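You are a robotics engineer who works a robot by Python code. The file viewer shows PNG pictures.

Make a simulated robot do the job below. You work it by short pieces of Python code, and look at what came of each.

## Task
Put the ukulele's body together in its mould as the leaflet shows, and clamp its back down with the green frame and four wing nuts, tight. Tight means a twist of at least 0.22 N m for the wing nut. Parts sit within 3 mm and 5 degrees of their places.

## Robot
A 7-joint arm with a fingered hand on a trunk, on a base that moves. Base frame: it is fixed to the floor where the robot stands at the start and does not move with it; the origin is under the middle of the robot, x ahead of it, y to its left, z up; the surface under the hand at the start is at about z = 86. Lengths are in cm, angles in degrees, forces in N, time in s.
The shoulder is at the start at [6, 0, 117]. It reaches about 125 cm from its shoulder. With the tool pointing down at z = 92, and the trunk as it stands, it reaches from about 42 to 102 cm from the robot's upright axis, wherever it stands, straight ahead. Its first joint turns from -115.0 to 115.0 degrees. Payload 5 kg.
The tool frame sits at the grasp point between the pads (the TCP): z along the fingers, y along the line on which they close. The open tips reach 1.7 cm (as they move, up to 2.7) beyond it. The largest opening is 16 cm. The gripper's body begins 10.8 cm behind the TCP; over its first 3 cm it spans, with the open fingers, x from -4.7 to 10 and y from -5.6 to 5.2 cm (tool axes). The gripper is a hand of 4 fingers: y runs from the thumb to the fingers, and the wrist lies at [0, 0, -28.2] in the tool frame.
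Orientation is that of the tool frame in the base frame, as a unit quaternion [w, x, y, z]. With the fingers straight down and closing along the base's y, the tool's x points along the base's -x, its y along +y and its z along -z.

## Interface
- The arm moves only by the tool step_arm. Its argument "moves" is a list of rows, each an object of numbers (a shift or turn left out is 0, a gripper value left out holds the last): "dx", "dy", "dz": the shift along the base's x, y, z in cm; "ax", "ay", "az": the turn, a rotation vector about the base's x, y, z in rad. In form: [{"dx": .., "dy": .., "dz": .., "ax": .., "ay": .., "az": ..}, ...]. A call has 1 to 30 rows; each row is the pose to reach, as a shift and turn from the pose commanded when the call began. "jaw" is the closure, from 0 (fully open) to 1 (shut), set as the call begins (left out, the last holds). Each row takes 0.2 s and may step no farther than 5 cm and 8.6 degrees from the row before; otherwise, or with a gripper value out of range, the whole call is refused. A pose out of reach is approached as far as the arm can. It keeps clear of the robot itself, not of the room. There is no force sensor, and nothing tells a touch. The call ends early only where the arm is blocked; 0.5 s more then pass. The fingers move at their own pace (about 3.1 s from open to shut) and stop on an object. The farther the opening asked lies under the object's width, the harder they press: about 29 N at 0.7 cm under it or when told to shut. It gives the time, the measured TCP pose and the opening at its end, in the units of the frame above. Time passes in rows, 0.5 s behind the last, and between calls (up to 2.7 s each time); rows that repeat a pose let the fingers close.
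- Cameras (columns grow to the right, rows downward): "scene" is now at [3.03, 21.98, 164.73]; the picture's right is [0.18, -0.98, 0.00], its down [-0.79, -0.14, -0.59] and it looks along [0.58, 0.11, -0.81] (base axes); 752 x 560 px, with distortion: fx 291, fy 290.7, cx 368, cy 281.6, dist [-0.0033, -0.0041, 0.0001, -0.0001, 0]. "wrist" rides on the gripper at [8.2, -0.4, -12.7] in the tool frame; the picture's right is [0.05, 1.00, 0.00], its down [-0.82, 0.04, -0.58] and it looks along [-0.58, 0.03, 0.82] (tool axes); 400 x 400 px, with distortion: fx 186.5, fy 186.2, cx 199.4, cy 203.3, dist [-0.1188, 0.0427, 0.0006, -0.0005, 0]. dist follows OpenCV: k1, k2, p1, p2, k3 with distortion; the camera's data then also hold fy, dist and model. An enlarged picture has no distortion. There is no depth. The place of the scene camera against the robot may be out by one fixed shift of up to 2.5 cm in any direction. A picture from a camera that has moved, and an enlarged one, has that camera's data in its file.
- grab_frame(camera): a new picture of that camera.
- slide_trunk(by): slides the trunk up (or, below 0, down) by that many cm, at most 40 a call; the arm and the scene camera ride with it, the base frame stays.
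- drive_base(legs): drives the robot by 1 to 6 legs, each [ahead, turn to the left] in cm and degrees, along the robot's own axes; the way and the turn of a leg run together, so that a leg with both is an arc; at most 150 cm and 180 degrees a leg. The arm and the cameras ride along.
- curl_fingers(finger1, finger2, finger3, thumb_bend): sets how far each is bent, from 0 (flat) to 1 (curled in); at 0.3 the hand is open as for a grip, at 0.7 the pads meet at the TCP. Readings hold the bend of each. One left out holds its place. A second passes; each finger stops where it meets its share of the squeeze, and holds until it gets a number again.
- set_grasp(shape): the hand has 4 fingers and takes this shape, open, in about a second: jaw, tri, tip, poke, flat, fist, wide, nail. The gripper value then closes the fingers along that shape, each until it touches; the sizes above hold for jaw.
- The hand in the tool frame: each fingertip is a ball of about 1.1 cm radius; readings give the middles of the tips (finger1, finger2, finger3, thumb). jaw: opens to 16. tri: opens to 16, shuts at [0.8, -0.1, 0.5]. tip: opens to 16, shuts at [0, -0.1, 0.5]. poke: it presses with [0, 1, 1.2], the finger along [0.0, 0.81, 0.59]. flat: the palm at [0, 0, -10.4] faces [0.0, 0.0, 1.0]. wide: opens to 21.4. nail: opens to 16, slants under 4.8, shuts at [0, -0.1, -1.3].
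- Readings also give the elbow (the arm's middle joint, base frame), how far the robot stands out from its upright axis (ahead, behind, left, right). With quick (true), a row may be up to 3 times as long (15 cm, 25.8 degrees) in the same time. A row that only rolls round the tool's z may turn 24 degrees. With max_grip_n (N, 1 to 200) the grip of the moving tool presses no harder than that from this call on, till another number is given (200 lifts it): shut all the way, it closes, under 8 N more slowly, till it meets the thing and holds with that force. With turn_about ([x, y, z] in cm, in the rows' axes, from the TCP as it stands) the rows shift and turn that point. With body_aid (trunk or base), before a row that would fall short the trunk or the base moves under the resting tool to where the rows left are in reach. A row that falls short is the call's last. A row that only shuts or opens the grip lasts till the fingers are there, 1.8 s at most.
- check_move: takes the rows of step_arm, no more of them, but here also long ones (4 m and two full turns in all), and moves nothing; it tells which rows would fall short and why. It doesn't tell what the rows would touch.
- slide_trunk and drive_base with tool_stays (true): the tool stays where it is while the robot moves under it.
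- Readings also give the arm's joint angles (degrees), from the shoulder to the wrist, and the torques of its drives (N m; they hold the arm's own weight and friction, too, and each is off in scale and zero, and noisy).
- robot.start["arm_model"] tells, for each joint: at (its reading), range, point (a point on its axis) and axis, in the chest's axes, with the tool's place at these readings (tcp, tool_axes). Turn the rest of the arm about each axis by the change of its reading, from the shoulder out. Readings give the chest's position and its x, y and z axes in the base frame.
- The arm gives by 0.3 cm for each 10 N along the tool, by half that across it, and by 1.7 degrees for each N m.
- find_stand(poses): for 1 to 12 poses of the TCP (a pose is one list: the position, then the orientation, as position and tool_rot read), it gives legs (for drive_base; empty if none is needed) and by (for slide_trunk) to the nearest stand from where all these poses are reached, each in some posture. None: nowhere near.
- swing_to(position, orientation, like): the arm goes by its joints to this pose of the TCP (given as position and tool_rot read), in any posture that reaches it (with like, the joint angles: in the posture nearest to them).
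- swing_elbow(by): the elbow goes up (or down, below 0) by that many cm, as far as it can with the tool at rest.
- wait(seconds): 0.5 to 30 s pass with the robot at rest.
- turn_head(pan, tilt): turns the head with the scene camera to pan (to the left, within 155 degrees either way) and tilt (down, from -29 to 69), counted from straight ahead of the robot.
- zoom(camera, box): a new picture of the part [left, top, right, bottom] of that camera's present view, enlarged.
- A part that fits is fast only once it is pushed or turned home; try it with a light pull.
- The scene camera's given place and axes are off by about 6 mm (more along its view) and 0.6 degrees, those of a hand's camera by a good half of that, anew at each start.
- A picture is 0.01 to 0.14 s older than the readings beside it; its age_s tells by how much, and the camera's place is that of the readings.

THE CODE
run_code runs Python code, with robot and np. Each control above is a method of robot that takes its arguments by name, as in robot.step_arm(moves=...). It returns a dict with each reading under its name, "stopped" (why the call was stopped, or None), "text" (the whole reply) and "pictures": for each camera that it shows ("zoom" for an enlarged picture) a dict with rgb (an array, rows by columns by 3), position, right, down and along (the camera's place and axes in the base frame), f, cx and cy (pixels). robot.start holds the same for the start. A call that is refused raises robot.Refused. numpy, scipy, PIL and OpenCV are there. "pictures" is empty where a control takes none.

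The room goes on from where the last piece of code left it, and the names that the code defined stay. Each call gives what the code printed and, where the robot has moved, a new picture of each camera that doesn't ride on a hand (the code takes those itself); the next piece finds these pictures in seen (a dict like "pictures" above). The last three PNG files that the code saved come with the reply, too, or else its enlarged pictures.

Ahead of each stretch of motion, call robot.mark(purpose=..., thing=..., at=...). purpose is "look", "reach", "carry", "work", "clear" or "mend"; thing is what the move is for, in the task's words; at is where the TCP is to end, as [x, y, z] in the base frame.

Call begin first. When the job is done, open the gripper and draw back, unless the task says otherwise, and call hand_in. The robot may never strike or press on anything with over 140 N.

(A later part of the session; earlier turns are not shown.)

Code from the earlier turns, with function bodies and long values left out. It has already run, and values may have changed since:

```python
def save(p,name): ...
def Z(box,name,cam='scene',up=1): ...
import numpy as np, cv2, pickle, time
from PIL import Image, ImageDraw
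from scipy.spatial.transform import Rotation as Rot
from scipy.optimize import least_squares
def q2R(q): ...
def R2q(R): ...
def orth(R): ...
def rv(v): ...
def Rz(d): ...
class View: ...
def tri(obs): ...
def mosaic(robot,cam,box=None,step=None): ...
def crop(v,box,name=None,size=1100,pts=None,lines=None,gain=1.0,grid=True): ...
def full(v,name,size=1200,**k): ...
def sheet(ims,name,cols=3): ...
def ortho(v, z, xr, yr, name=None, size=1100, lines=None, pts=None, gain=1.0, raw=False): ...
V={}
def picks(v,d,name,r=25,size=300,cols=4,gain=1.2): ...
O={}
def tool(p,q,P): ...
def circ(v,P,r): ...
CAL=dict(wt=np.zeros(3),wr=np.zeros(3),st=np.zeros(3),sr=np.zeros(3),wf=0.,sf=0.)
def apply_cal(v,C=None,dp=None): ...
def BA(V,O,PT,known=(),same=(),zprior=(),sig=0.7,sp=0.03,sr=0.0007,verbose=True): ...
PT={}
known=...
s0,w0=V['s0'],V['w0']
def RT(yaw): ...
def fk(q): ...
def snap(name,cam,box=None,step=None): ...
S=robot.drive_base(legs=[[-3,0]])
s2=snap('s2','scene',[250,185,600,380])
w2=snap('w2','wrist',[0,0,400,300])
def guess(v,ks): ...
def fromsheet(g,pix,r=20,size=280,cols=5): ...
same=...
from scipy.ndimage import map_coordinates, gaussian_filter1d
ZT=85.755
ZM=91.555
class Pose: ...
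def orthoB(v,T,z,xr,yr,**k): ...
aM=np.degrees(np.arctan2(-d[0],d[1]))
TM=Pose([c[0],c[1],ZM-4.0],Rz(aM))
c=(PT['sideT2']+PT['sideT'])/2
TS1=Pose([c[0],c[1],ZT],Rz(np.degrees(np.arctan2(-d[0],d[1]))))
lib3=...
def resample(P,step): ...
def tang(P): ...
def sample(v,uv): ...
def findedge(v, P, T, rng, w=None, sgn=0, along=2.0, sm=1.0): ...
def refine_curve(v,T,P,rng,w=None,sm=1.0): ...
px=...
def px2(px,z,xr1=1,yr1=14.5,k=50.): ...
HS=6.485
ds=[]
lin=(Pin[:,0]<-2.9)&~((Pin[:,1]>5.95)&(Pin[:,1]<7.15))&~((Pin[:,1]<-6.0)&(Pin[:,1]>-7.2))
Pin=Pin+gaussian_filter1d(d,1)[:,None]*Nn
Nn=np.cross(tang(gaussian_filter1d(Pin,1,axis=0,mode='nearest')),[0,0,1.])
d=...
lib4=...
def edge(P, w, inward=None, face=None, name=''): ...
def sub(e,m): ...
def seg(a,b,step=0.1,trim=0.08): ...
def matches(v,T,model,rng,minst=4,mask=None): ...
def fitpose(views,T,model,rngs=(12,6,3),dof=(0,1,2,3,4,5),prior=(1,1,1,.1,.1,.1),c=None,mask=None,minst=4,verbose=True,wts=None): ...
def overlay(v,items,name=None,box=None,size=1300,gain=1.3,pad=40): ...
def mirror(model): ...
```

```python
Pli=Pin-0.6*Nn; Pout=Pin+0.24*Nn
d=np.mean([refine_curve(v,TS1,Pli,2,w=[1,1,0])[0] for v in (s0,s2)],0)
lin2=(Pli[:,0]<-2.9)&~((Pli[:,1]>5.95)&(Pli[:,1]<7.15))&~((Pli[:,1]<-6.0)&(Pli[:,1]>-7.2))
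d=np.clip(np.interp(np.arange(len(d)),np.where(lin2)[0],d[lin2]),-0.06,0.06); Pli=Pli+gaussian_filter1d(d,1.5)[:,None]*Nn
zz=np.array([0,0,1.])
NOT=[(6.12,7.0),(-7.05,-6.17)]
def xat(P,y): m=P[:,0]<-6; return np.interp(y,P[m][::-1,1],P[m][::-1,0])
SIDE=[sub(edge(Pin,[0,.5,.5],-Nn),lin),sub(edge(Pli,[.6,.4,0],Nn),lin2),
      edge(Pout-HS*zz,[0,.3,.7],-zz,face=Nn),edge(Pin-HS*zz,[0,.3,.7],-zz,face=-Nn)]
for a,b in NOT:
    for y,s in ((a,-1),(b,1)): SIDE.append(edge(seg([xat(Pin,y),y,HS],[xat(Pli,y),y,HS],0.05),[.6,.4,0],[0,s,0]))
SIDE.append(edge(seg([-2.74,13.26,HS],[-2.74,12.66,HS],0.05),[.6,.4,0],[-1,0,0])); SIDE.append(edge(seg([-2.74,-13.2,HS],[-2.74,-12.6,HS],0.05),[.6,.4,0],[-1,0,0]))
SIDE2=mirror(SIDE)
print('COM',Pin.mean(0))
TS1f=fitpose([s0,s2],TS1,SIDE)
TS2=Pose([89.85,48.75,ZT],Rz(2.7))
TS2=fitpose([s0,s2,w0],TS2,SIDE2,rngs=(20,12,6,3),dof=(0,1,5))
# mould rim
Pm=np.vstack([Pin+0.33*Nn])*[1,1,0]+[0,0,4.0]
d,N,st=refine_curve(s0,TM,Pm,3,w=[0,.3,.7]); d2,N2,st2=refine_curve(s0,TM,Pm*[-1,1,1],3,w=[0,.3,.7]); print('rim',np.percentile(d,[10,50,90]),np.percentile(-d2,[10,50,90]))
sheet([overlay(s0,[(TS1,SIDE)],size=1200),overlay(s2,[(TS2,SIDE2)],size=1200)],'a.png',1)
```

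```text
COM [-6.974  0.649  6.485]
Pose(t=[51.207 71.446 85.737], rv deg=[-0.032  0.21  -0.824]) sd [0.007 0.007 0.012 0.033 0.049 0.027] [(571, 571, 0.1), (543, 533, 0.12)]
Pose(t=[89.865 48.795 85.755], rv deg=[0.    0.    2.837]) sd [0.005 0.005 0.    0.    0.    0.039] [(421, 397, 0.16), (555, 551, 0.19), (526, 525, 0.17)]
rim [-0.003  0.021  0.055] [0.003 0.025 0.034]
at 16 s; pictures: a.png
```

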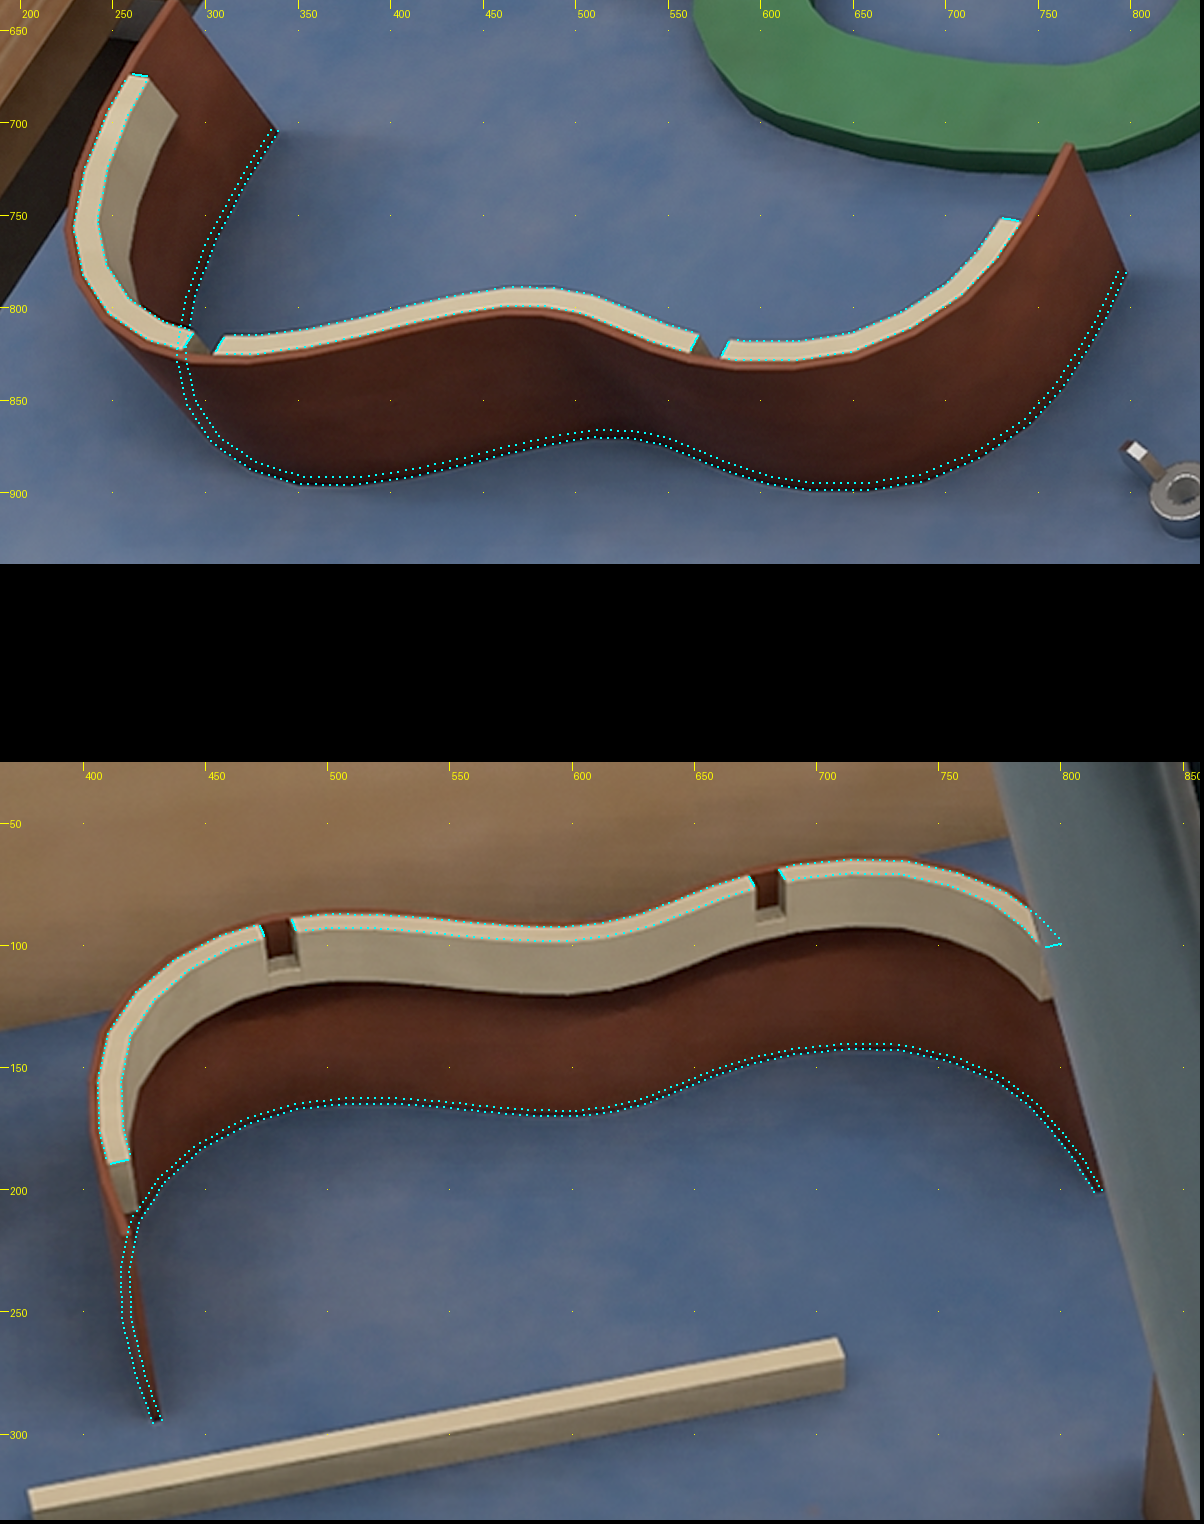

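```python
lib5=r'''
LOG=[]
def plan(wps,v=18.,w=32.,blend=4.0,start=None,vend=None):
    # wps: list of Pose; rounded polyline in position + rotation vector, smooth speed
    st=start or CMD; Q=[np.zeros(6)]
    for p in wps:
        r=Rot.from_matrix(p.R@st.R.T).as_rotvec()
        if hasattr(p,'rvec'): r=np.array(p.rvec,float)
        Q.append(np.r_[p.t-st.t,r])
    Q=np.array(Q); sc=np.array([1,1,1]+[v/np.radians(w)]*3)
    pts=[Q[0]]
    for i in range(1,len(Q)-1):
        a,b,c=Q[i-1],Q[i],Q[i+1]; la=np.linalg.norm((b-a)*sc); lc=np.linalg.norm((c-b)*sc)
        if la<1e-9 or lc<1e-9: continue
        r=getattr(wps[i-1],'blend',blend); A=b+(a-b)*min(0.5,r/la); C=b+(c-b)*min(0.5,r/lc)
        for t in np.linspace(0,1,12): pts.append((1-t)**2*A+2*t*(1-t)*b+t*t*C)
    pts.append(Q[-1]); pts=np.array(pts); D=np.diff(pts,axis=0)*sc
    s=np.r_[0,np.cumsum(np.maximum(np.linalg.norm(D[:,:3],axis=1),np.linalg.norm(D[:,3:],axis=1)))]; L=s[-1]
    if L<1e-9: return [Q[-1]]
    n=max(1,int(np.ceil(L/(v*0.2))))
    while True:
        k=np.arange(n); prof=np.minimum(1,np.minimum((k+0.7)/2.5,(n-k-0.4)/3.5)); steps=prof/prof.sum()*L
        if steps.max()<=v*0.2+1e-9: break
        n+=1
    t=np.cumsum(steps); t[-1]=L
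    return [np.array([np.interp(x,s,pts[:,i]) for i in range(6)]) for x in t]
def rowsof(Q): return [dict(zip(('dx','dy','dz','ax','ay','az'),[float(round(a,5)) for a in q])) for q in Q]
def run(Q,**kw):
    global CMD,S
    st=CMD
    S=robot.step_arm(moves=rowsof(Q),**kw); q=Q[-1]
    CMD=Pose(st.t+q[:3],rv(q[3:])@st.R)
    rd=Pose(S['position'],q2R(S['tool_rot'])); LOG.append((CMD,rd,S['joint angles']))
    e=np.degrees(Rot.from_matrix(rd.R@CMD.R.T).as_rotvec())
    print('t',S['t'],'rows',len(Q),'cmd',CMD.t,'read-cmd',rd.t-CMD.t,e,'gap',S['finger_gap'],'q',S['joint angles'],'STOPPED: %s'%S['stopped'] if S['stopped'] else '')
    if S['stopped'] or np.linalg.norm(rd.t-CMD.t)>0.8: print(S['text'])
    return S
def go(wps,v=18.,w=32.,blend=4.0,check=True,hold=0,**kw):
    if isinstance(wps,Pose): wps=[wps]
    Q=plan(wps,v,w,blend); Q=Q+[Q[-1]]*hold
    assert len(Q)<=30,len(Q)
    if check:
        c=robot.check_move(moves=rowsof(Q))['text']
        if not c.startswith('every row'): raise RuntimeError(c)
    return run(Q,**kw)
def shift(d,p=None): p=p or CMD; return Pose(p.t+np.array(d,float),p.R)
def grip(jaw,n=1,**kw):
    run([np.zeros(6)]*n,jaw=float(jaw),**kw); print('tips',S['fingertips'],'bend',S['bend'])
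def mark(purpose,thing,p): robot.mark(purpose=purpose,thing=thing,at=[float(round(a,2)) for a in (p.t if isinstance(p,Pose) else p)])
'''
open('mylib5.py','w').write(lib5); exec(lib5)
MOUNT=Pose([8.22,-0.49,-12.73],rv(np.radians([-28.18,-26.685,84.04])))
def camtool():  # calibrated camera in the tool frame
    return MOUNT*Pose(CAL['wt'],rv(CAL['wr']).T)
def toolof(v): return Pose(v.pos,v.R.T)*camtool().inv()
print(toolof(w2),S['position'],q2R(S['tool_rot']))
T2=toolof(w2)
CMD=Pose((T2.t+np.array(S['position']))/2,RT(-1.95))
# grasp on the straight stretch
mid=Pin-0.175*Nn
i=np.argmin(np.abs(mid[:,1]-2.2)+(mid[:,0]>-6)*9); j0,j1=i-15,i+15
dirv=mid[j0]-mid[j1]; dirv/=np.linalg.norm(dirv); print(mid[i],dirv,[(np.cross(dirv,mid[j]-mid[i])[2]) for j in (j0,j1)])
yaw=np.degrees(np.arctan2(-dirv[1],-dirv[0])); print(yaw)
GS1=Pose([mid[i,0],mid[i,1],HS-0.2],RT(yaw))   # tool in the side's frame
G=TS1*GS1; print(G.t)
pre=shift([0,0,5.5],G)
mark('reach','near side of the body',G)
go([pre],jaw=0.75)
print(S['fingertips'])
w3=snap('w3','wrist',[0,0,400,330]); s3=snap('s3','scene',[250,185,500,380])
full(w3,'a.png',1300); full(s3,'b.png',1300)
```

```text
Pose(t=[ 62.44   86.153 113.357], rv deg=[  -3.07  -179.933    0.043]) [62.45, 86.17, 113.39] [[-0.999  0.034 -0.002]
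 [ 0.034  0.999  0.   ]
 [ 0.002 -0.    -1.   ]]
[-9.13   2.194  6.485] [-0.423  0.906  0.   ] [np.float64(-0.01484857398257633), np.float64(-0.014848573982576552)]
-64.9456698579761
[42.14  73.773 92.04 ]
t 19.1 rows 13 cmd [42.14  73.773 97.54 ] read-cmd [-0.09  -0.103  0.   ] [ 0.     0.    -0.164] gap 4.15 q [-19.2, 14.5, 14.6, 137.9, -7.6, 28.1, 14.0] 
[[2.99, 2.97, 0.6], [-0.04, 2.96, 0.66], [-2.95, 3.0, 0.55], [-0.07, -3.27, 0.44]]
at 19 s; pictures: scene, a.png, b.png
```

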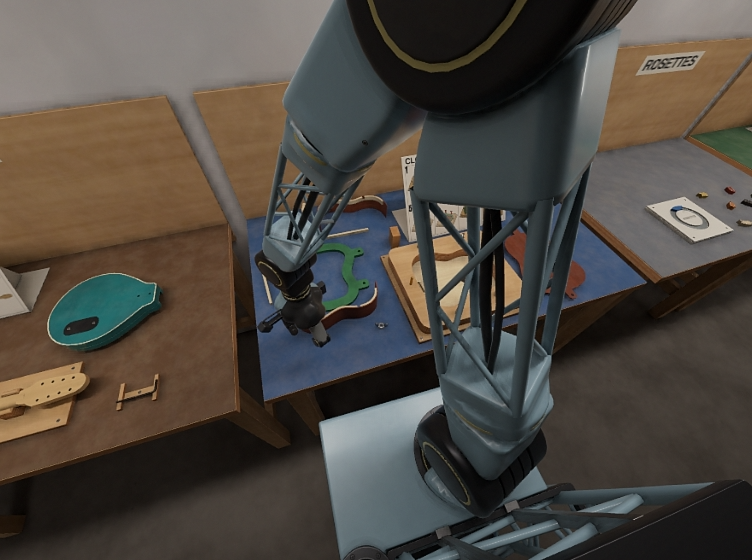

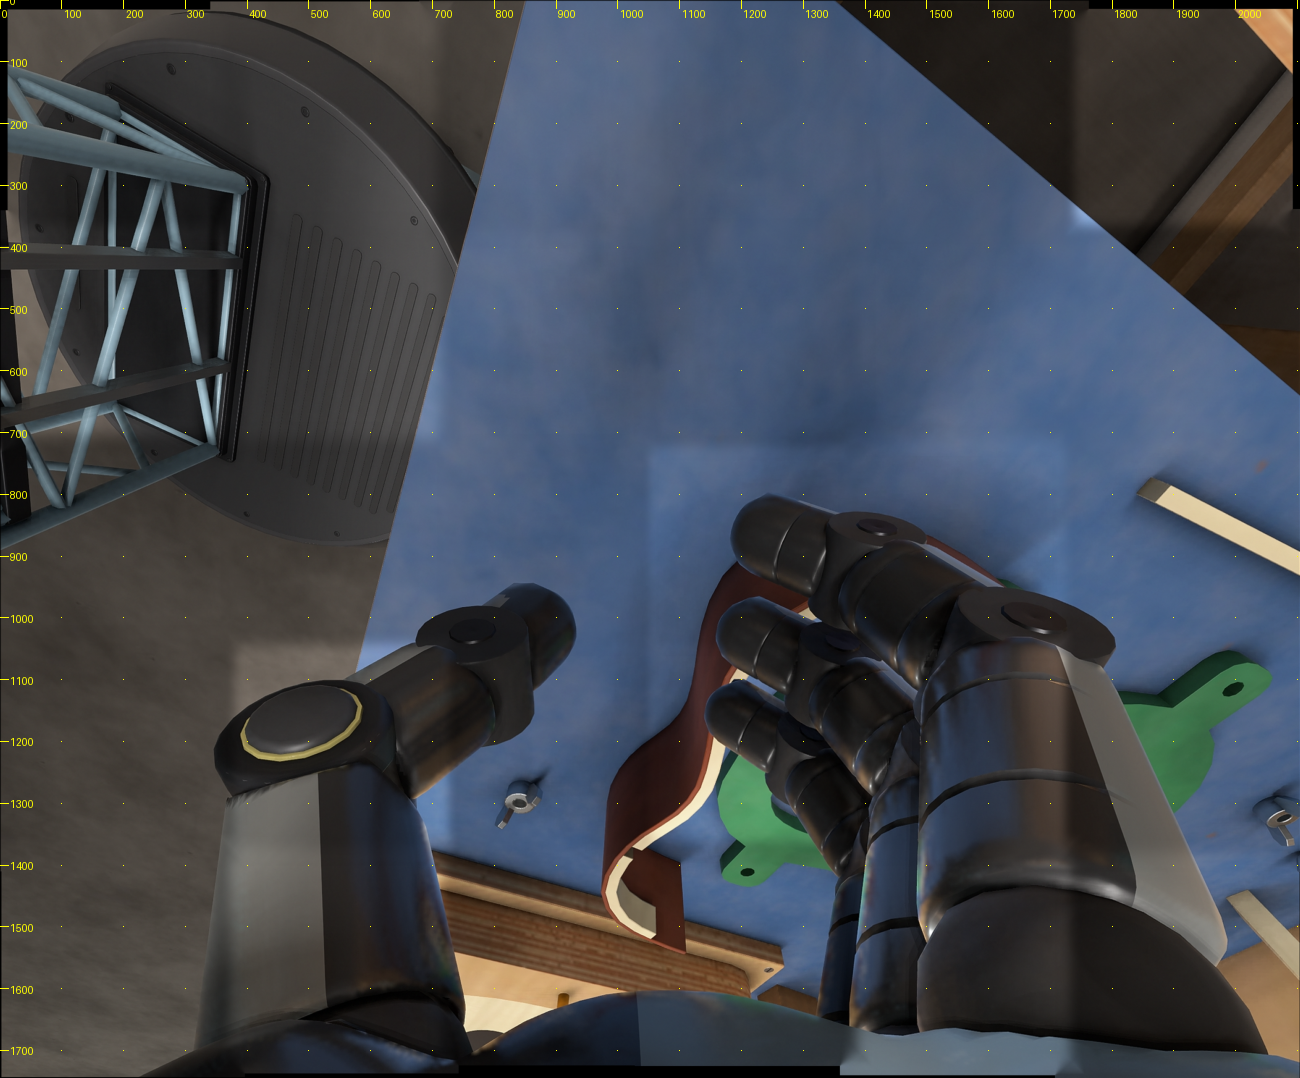

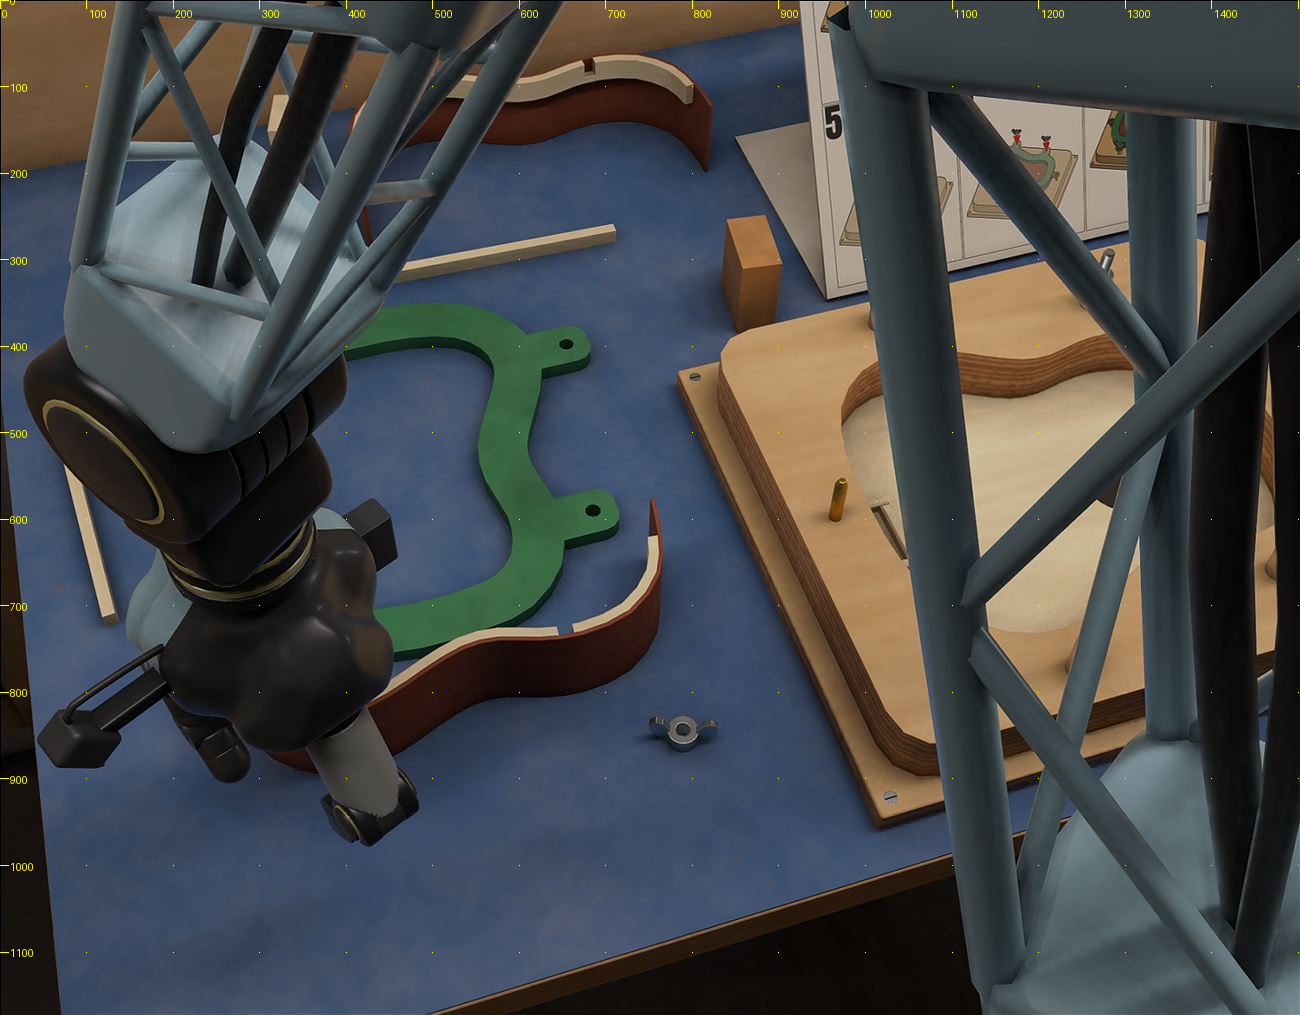

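```python
print(S['text'])
print(s3.pos,s2.pos,s3.cx,s2.cx,s3.cy,s2.cy)
P,e=tri([(s3,(754,577)),(w3,(1110,1543))]); print('neck end top',P,e)
P,e=tri([(s3,(653,727)),(w3,(1022,1377))]); print('notch',P,e)
sheet([overlay(s3,[(TS1,SIDE)],box=[50,450,900,1100],size=1100),overlay(w3,[(TS1,SIDE)],box=[700,600,1900,1600],size=1100)],'a.png',1)
```

```text
t: 19.1
position: [42.05, 73.67, 97.54]
tool_rot: [0.0, 0.544, 0.839, 0.0]
finger_gap: 4.15
shape: jaw
bend: [0.6, 0.6, 0.6, 0.59]
fingertips: [[2.99, 2.97, 0.6], [-0.04, 2.96, 0.66], [-2.95, 3.0, 0.55], [-0.07, -3.27, 0.44]]
joint angles: [-19.2, 14.5, 14.6, 137.9, -7.6, 28.1, 14.0]
joint torques: [-1.03, -21.59, 2.45, -9.04, -0.04, -0.02, 0.13]
elbow: [21.52, 58.22, 164.12]
joints allow a turn about the tool's z of: [230.0, -240.0]
trunk travel left (down, up): [-52.5, 46.5]
robot x, y, heading: [0.28, 52.64, -1.6]
stands out: [50.1, 31.0, 35.0, 35.0]
chest position: [-0.0, 52.6, 117.0]
chest axes: [[0.9994, -0.0339, 0.0001], [0.0339, 0.9994, -0.0002], [-0.0001, 0.0002, 1.0]]
head pan, tilt: [-15.1, 52.9]
[  4.671  70.094 165.218] [  4.911  70.204 165.157] 708.7851301115242 708.7851301115242 581.3671378698563 584.3475855710499
neck end top [56.279 51.026 92.434] [0.061206961561716865, 0.06120696156171821]
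notch [48.876 58.646 92.366] [0.06237506416198525, 0.06237506416196561]
at 19 s; pictures: a.png
```

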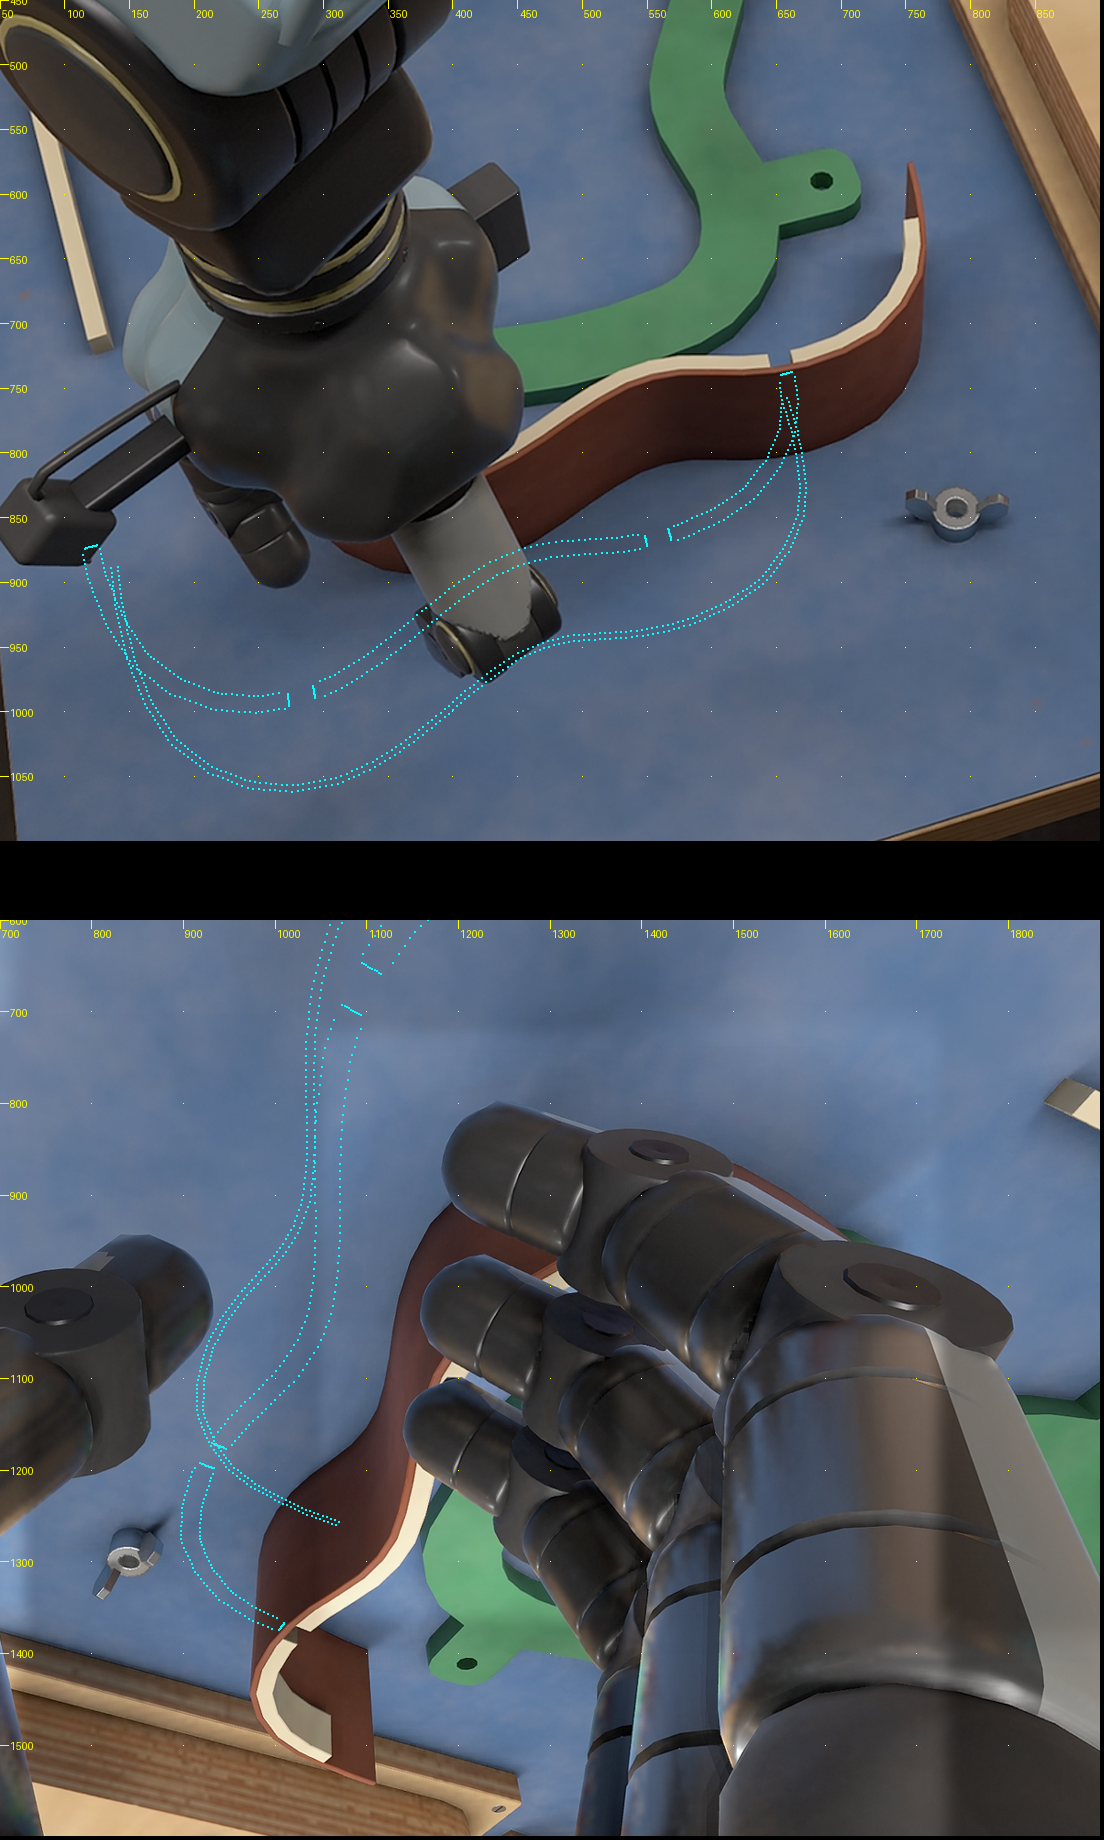

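```python
def likescene(v,ref):
    v.pos=ref.pos.copy(); v.R=ref.R.copy(); v.f=ref.f
likescene(s3,s2)
g=guess(s3,['fA','fC','nut0','br','scFL','scNL','pinL','nb1','side2B','sb1']); picks(s3,g,'a.png',r=20,size=280,cols=5)
gw=guess(w3,['fA','fD','nut0','scFL','nut1','sb1','base','pinL']); picks(w3,gw,'b.png',r=20,size=280,cols=5)
a=np.array([56.279,51.026]); b=np.array([48.876,58.646]); ma=np.array([0,-13.5]); mb=np.array([-8.15,-6.6])
th=np.degrees(np.arctan2(*(b-a)[::-1])-np.arctan2(*(mb-ma)[::-1])); t=a-Rz(th)[:2,:2]@ma
TS1=Pose([t[0],t[1],ZT],Rz(th)); print(TS1)
TS1=fitpose([s3],TS1,SIDE,dof=(0,1,5)); fitpose([w3],TS1,SIDE,dof=(0,1,5)); fitpose([s3,w3],TS1,SIDE)
overlay(s3,[(TS1,SIDE)],'c.png',size=1000)
```

```text
Pose(t=[57.591 64.462 85.755], rv deg=[ 0.     0.    -5.575])
Pose(t=[57.858 64.615 85.755], rv deg=[ 0.     0.    -5.417]) sd [0.005 0.008 0.    0.    0.    0.046] [(344, 340, 0.19)]
Pose(t=[57.654 64.226 85.755], rv deg=[ 0.    0.   -5.37]) sd [0.005 0.011 0.    0.    0.    0.047] [(352, 323, 0.25)]
Pose(t=[57.638 64.641 86.104], rv deg=[-0.273  0.018 -5.493]) sd [0.014 0.016 0.024 0.092 0.083 0.059] [(348, 328, 0.1), (155, 81, 0.87)]
at 19 s; pictures: a.png, b.png, c.png
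```

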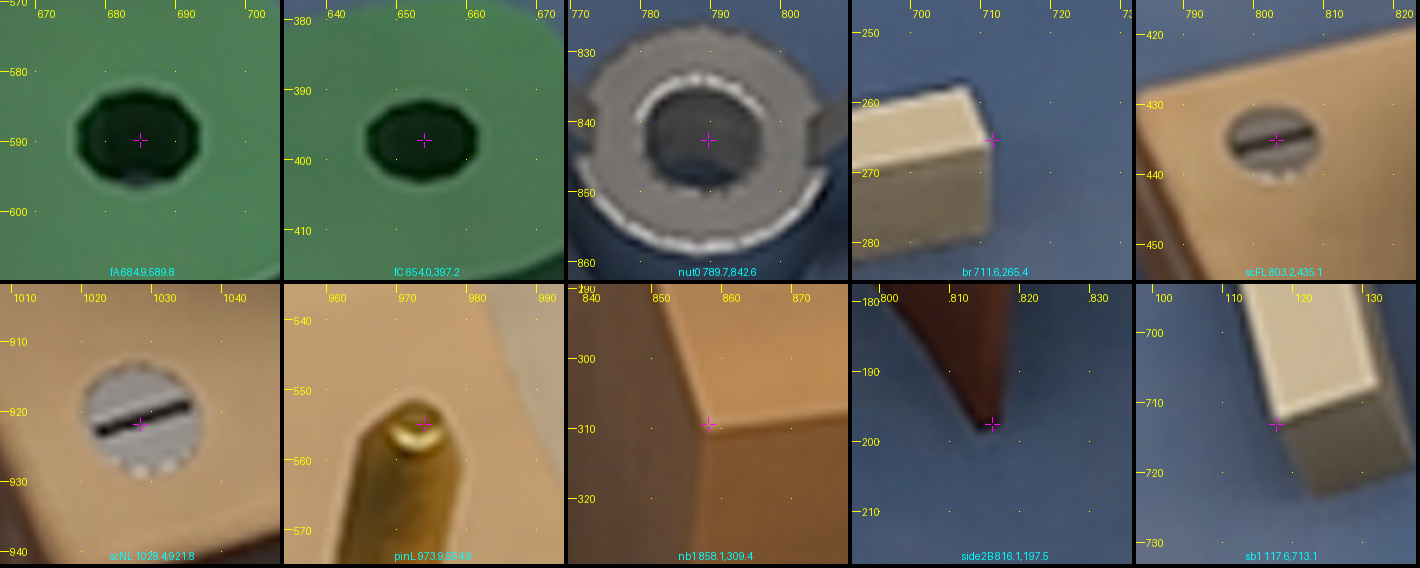

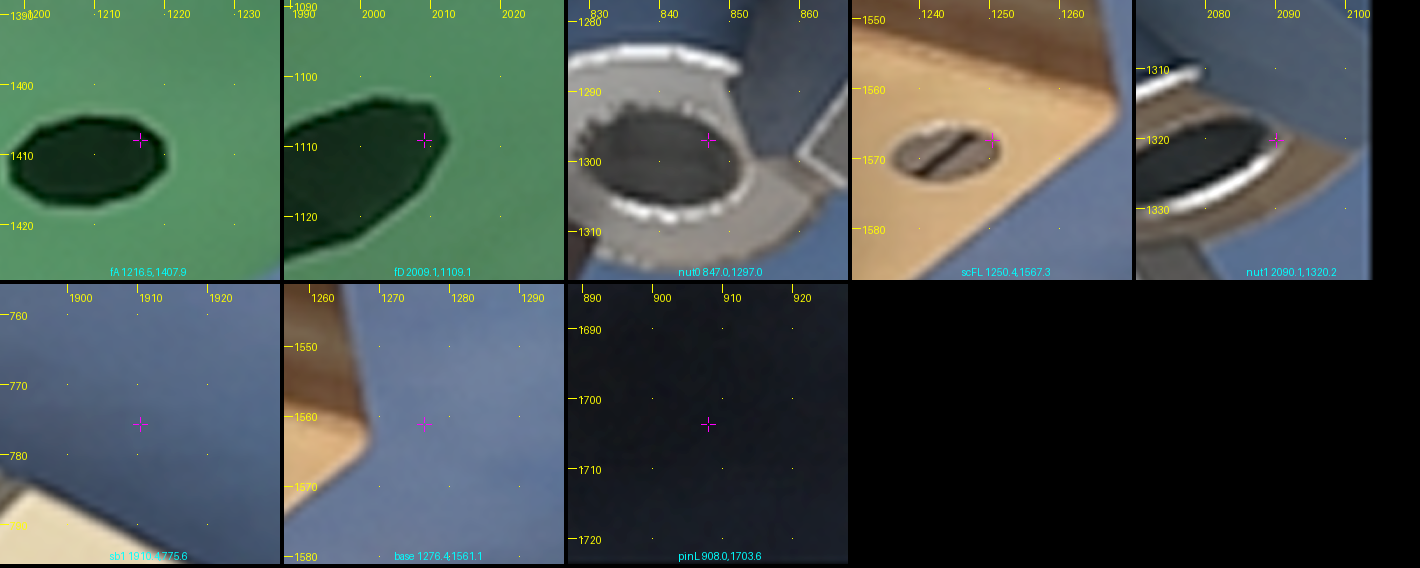

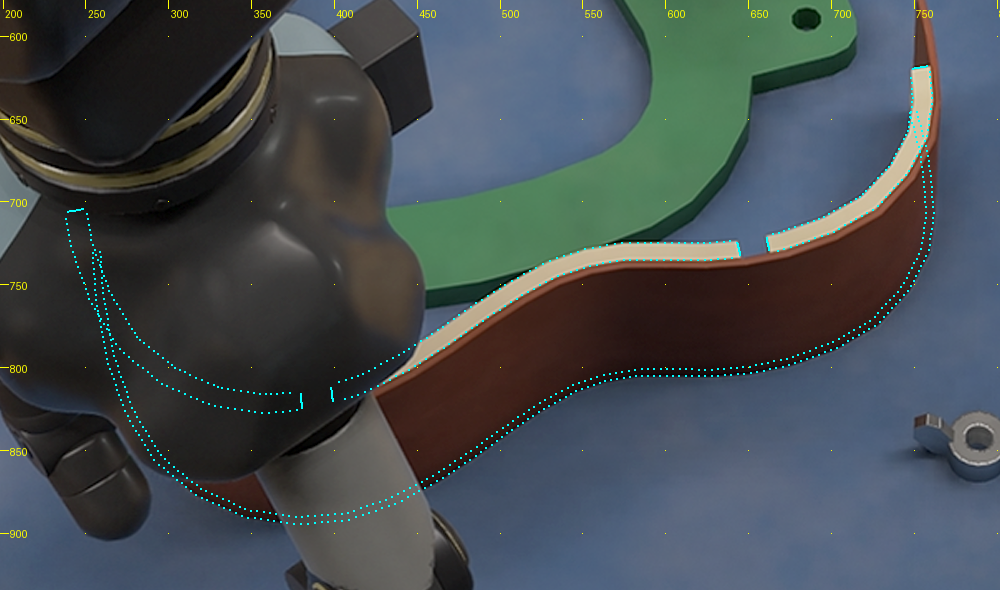

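```python
O['w3']=fromsheet(gw,dict(fA=(88,161),nut0=(665,161),scFL=(946,153),sb1=(29,488),base=(371,430)))
O['w3']['fD']=(1996,1114.5)
O['s2'].update({k:(u,w+s2.cy-s3.cy) for k,(u,w) in fromsheet(g,dict(scNL=(143,419),pinL=(417,420),nb1=(705,432))).items()})
O['s2']['pinL']=(O['s2']['pinL'][0]+0.3,O['s2']['pinL'][1]+0.3);O['s2']['scNL']=(O['s2']['scNL'][0]+0.3,O['s2']['scNL'][1]+0.3);O['s2']['nb1']=(O['s2']['nb1'][0]+0.3,O['s2']['nb1'][1]+0.3)
w3.loose=2.5
sd=BA(V,O,PT,known,same,[('sideB',86,0.3)])
gw=guess(w3,['fA','fD','nut0','scFL','nut1','sb1','base']); picks(w3,gw,'b.png',r=20,size=280,cols=5)
ft3=toolof(w3)(np.array(S['fingertips']))
crop(w3,[700,750,1500,1300],'a.png',size=1400,lines=[circ(w3,P,1.1) for P in ft3],gain=1.8)
print(toolof(w3),CMD)
```

```text
cost 17.9052741197604 n 194
{'wt': array([-0.072, -0.119, -0.29 ]), 'wr': array([ 0.003, -0.003, -0.002]), 'st': array([ 0.871, -0.398,  0.493]), 'sr': array([ 0.003, -0.008, -0.   ]), 'wf': np.float64(-0.0007), 'sf': np.float64(-0.0014)}
sd [0.076 0.082 0.134 0.001 0.001 0.002 0.224 0.149 0.227 0.002 0.002 0.002 0.002 0.003]
s0 [-0.009 -0.029  0.015] [-0.028  0.01  -0.014] rms 0.29 []
w0 [ 0.066  0.02  -0.047] [0.018 0.009 0.041] rms 0.32 []
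s2 [ 0.044  0.111 -0.056] [ 0.026 -0.033  0.002] rms 0.33 []
w2 [-0.041 -0.017  0.081] [-0.038 -0.024 -0.064] rms 0.29 []
w1 [-0.028 -0.07  -0.05 ] [ 0.038  0.019 -0.05 ] rms 0.40 []
w3 [0.025 0.045 0.016] [-0.004 -0.026  0.056] rms 0.41 []
Pose(t=[42.124 73.697 97.515], rv deg=[ 97.82  151.048   0.152]) Pose(t=[42.14  73.773 97.54 ], rv deg=[ 97.711 151.171   0.   ])
at 19 s; pictures: b.png, a.png
```

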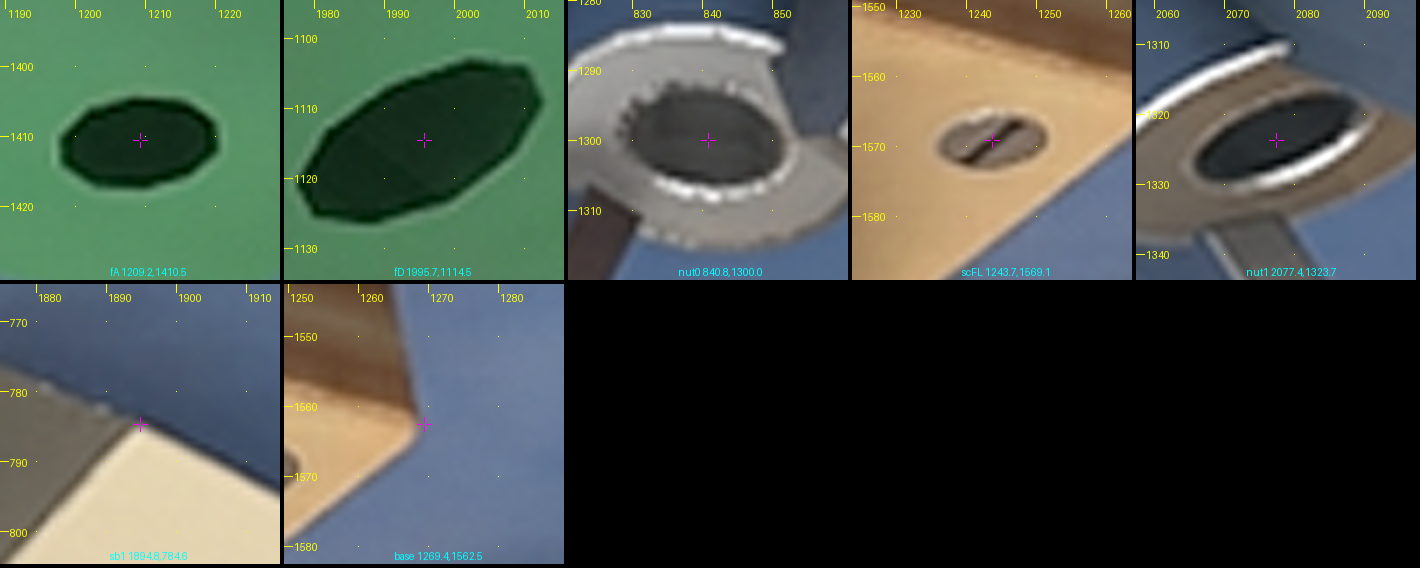

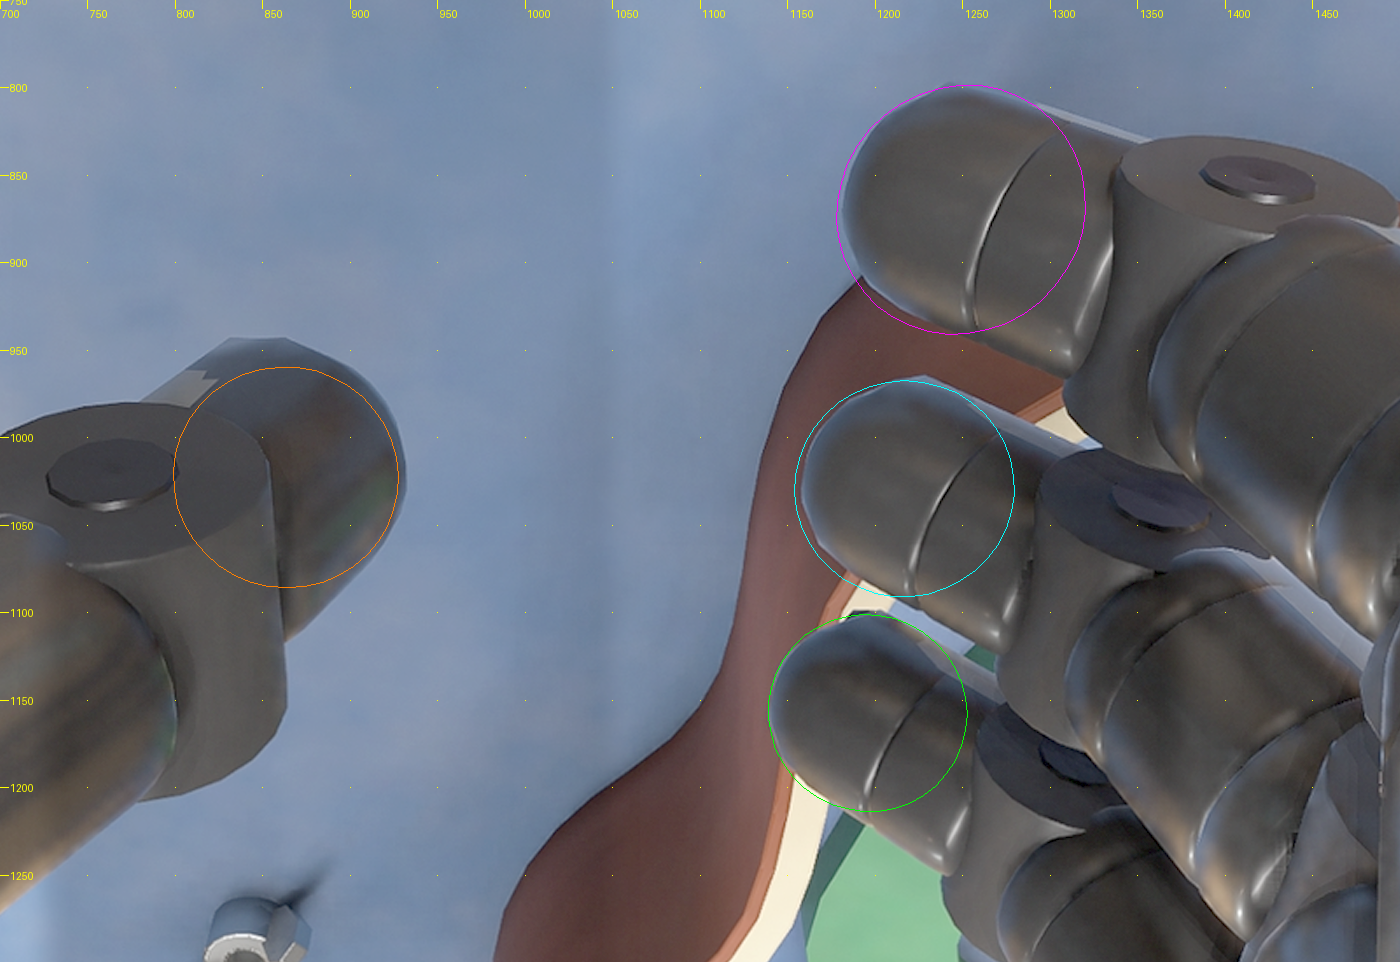

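```python
def update_map():
    global TM,ZT
    nom=dict(sFL=(14,7,8.85),sFR=(11.5,-7.48,8.85),sNR=(-11.5,-7.48,8.85),pinL=(0,16.02,7.645),pinR=(0,-16.02,7.645),scFL=(16.5,19,0),scNR=(-16.5,-19,0),scNL=(-16.5,19,0))
    A=np.array([nom[k] for k in nom]); B=np.array([PT[k] for k in nom])
    def res(x): return (Pose(x[:3],Rz(x[3]))(A)-B).ravel()
    x=least_squares(res,[52.5,24.8,87.6,0]).x; TM=Pose(x[:3],Rz(x[3])); ZT=PT['sideB'][2]; print(TM,np.abs(res(x)).max(),ZT)
update_map(); likescene(s3,s2)
TS1=fitpose([s3,w3],Pose([TS1.t[0],TS1.t[1],ZT],TS1.R),SIDE,dof=(0,1,5)); TS2=fitpose([s0,s2,w0],Pose([TS2.t[0],TS2.t[1],ZT],TS2.R),SIDE2,dof=(0,1,5))
OFF=np.array([-0.04,-0.08,-0.01])   # true tool minus commanded
def tocmd(p): return Pose(p.t-OFF,p.R)
GS1=Pose([mid[i,0],mid[i,1],HS-0.45],RT(yaw))
G=TS1*GS1; mark('reach','near side of the body',G)
go([tocmd(shift([0,0,3.2],G))])
w4=snap('w4','wrist',[100,0,400,330])
T=fitpose([w4],TS1,SIDE,dof=(0,1,5))
overlay(w4,[(T,SIDE)],'a.png')
```

```text
Pose(t=[52.314 24.715 87.708], rv deg=[0.    0.    0.254]) 0.024246208905182698 85.9008268257178
Pose(t=[57.607 64.529 85.901], rv deg=[ 0.     0.    -5.115]) sd [0.004 0.007 0.    0.    0.    0.041] [(347, 273, 0.43), (343, 261, 0.45)]
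Pose(t=[89.677 48.735 85.901], rv deg=[0.   0.   2.89]) sd [0.005 0.005 0.    0.    0.    0.039] [(418, 394, 0.16), (555, 551, 0.22), (526, 526, 0.17)]
t 20.7 rows 5 cmd [48.749 67.608 95.146] read-cmd [-0.069  0.032 -0.226] [ 0.281 -0.197  0.011] gap 4.13 q [-11.7, 19.9, 11.1, 134.0, -8.1, 26.5, 7.5] 
Pose(t=[57.554 64.448 85.901], rv deg=[ 0.     0.    -5.296]) sd [0.003 0.003 0.    0.    0.    0.027] [(497, 460, 0.45)]
at 21 s; pictures: scene, a.png
```

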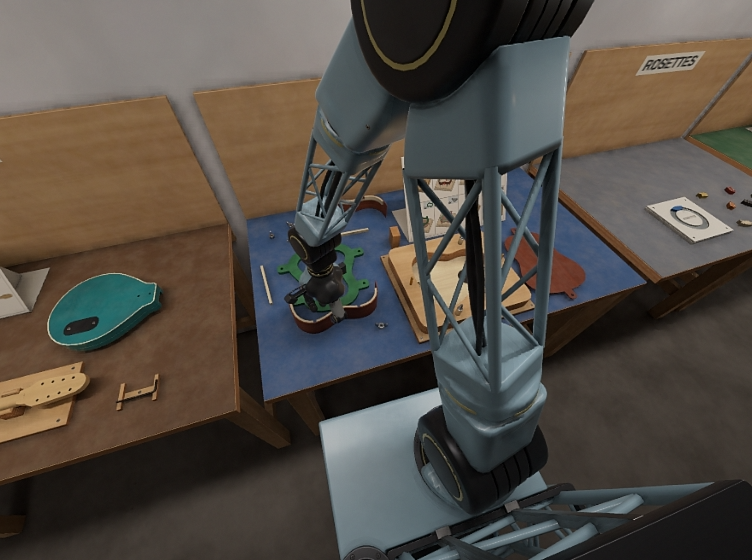

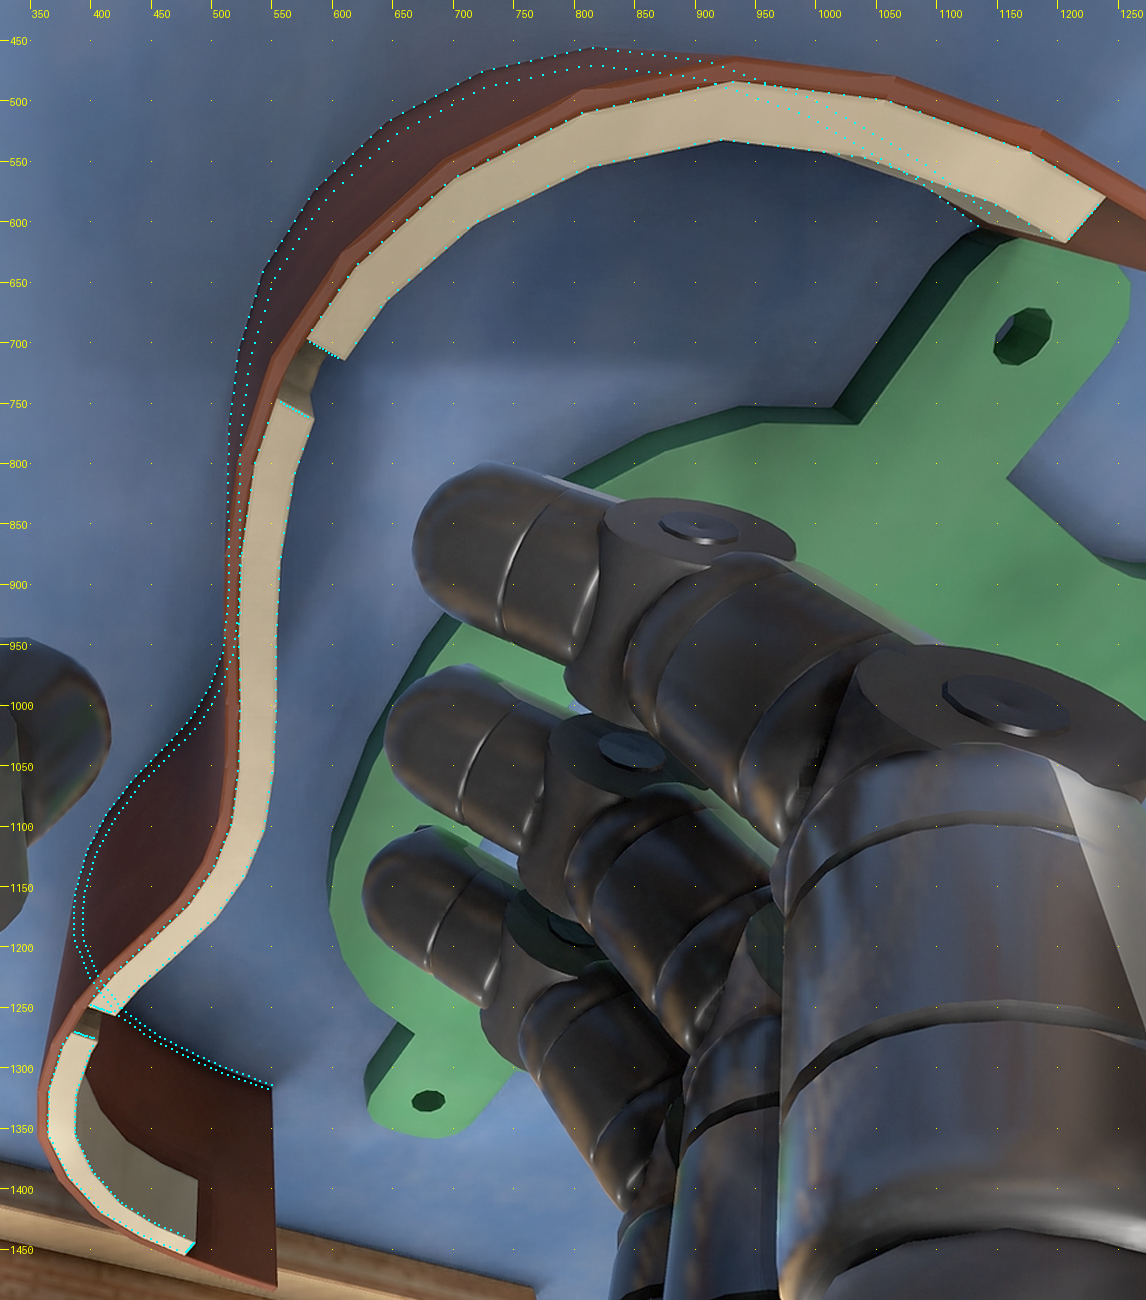

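```python
go([tocmd(G)],v=10)
grip(1.0,max_grip_n=15)
print(S['text'])
w5=snap('w5','wrist',[100,0,400,330])
T=fitpose([w5],TS1,SIDE)
print('in hand',toolof(w5).inv()*T, 'planned',GS1.inv())
overlay(w5,[(T,SIDE)],'a.png')
```

```text
t 21.6 rows 2 cmd [48.749 67.608 91.946] read-cmd [-0.109  0.072  0.014] [0.066 0.094 0.011] gap 4.13 q [-13.2, 23.6, 9.6, 134.3, -9.8, 22.6, 9.1] 
t 24.0 rows 1 cmd [48.749 67.608 91.946] read-cmd [-0.149  0.062  0.054] [ 0.094 -0.066  0.011] gap 0.61 q [-13.2, 23.6, 9.6, 134.4, -9.8, 22.5, 9.1] 
tips [[3.01, 1.25, 0.66], [0.01, 1.22, 0.58], [-3.05, 1.26, 0.6], [0.0, -1.42, 0.32]] bend [0.69, 0.7, 0.69, 0.68]
t: 24.0
position: [48.6, 67.67, 92.0]
tool_rot: [0.0, 0.574, 0.819, 0.001]
finger_gap: 0.61
shape: jaw
bend: [0.69, 0.7, 0.69, 0.68]
fingertips: [[3.01, 1.25, 0.66], [0.01, 1.22, 0.58], [-3.05, 1.26, 0.6], [0.0, -1.42, 0.32]]
joint angles: [-13.2, 23.6, 9.6, 134.4, -9.8, 22.5, 9.1]
joint torques: [-1.21, -26.78, 2.2, -6.46, -0.03, 0.21, 0.02]
elbow: [29.52, 57.58, 161.1]
joints allow a turn about the tool's z of: [240.0, -240.0]
trunk travel left (down, up): [-52.5, 46.5]
robot x, y, heading: [0.28, 52.64, -1.6]
stands out: [55.6, 31.0, 35.0, 35.0]
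chest position: [0.1, 52.7, 117.04]
chest axes: [[0.9994, -0.0339, -0.0001], [0.0339, 0.9994, -0.0001], [0.0001, 0.0001, 1.0]]
head pan, tilt: [-15.1, 52.9]
Pose(t=[57.375 64.515 85.903], rv deg=[-0.074  0.456 -4.933]) sd [0.006 0.003 0.008 0.027 0.054 0.024] [(459, 443, 0.15)]
in hand Pose(t=[-5.911  7.17   6.086], rv deg=[ -96.74  -151.398   -0.587]) planned Pose(t=[-5.854  7.342  6.035], rv deg=[ 96.642 151.856   0.   ])
at 24 s; pictures: scene, a.png
```

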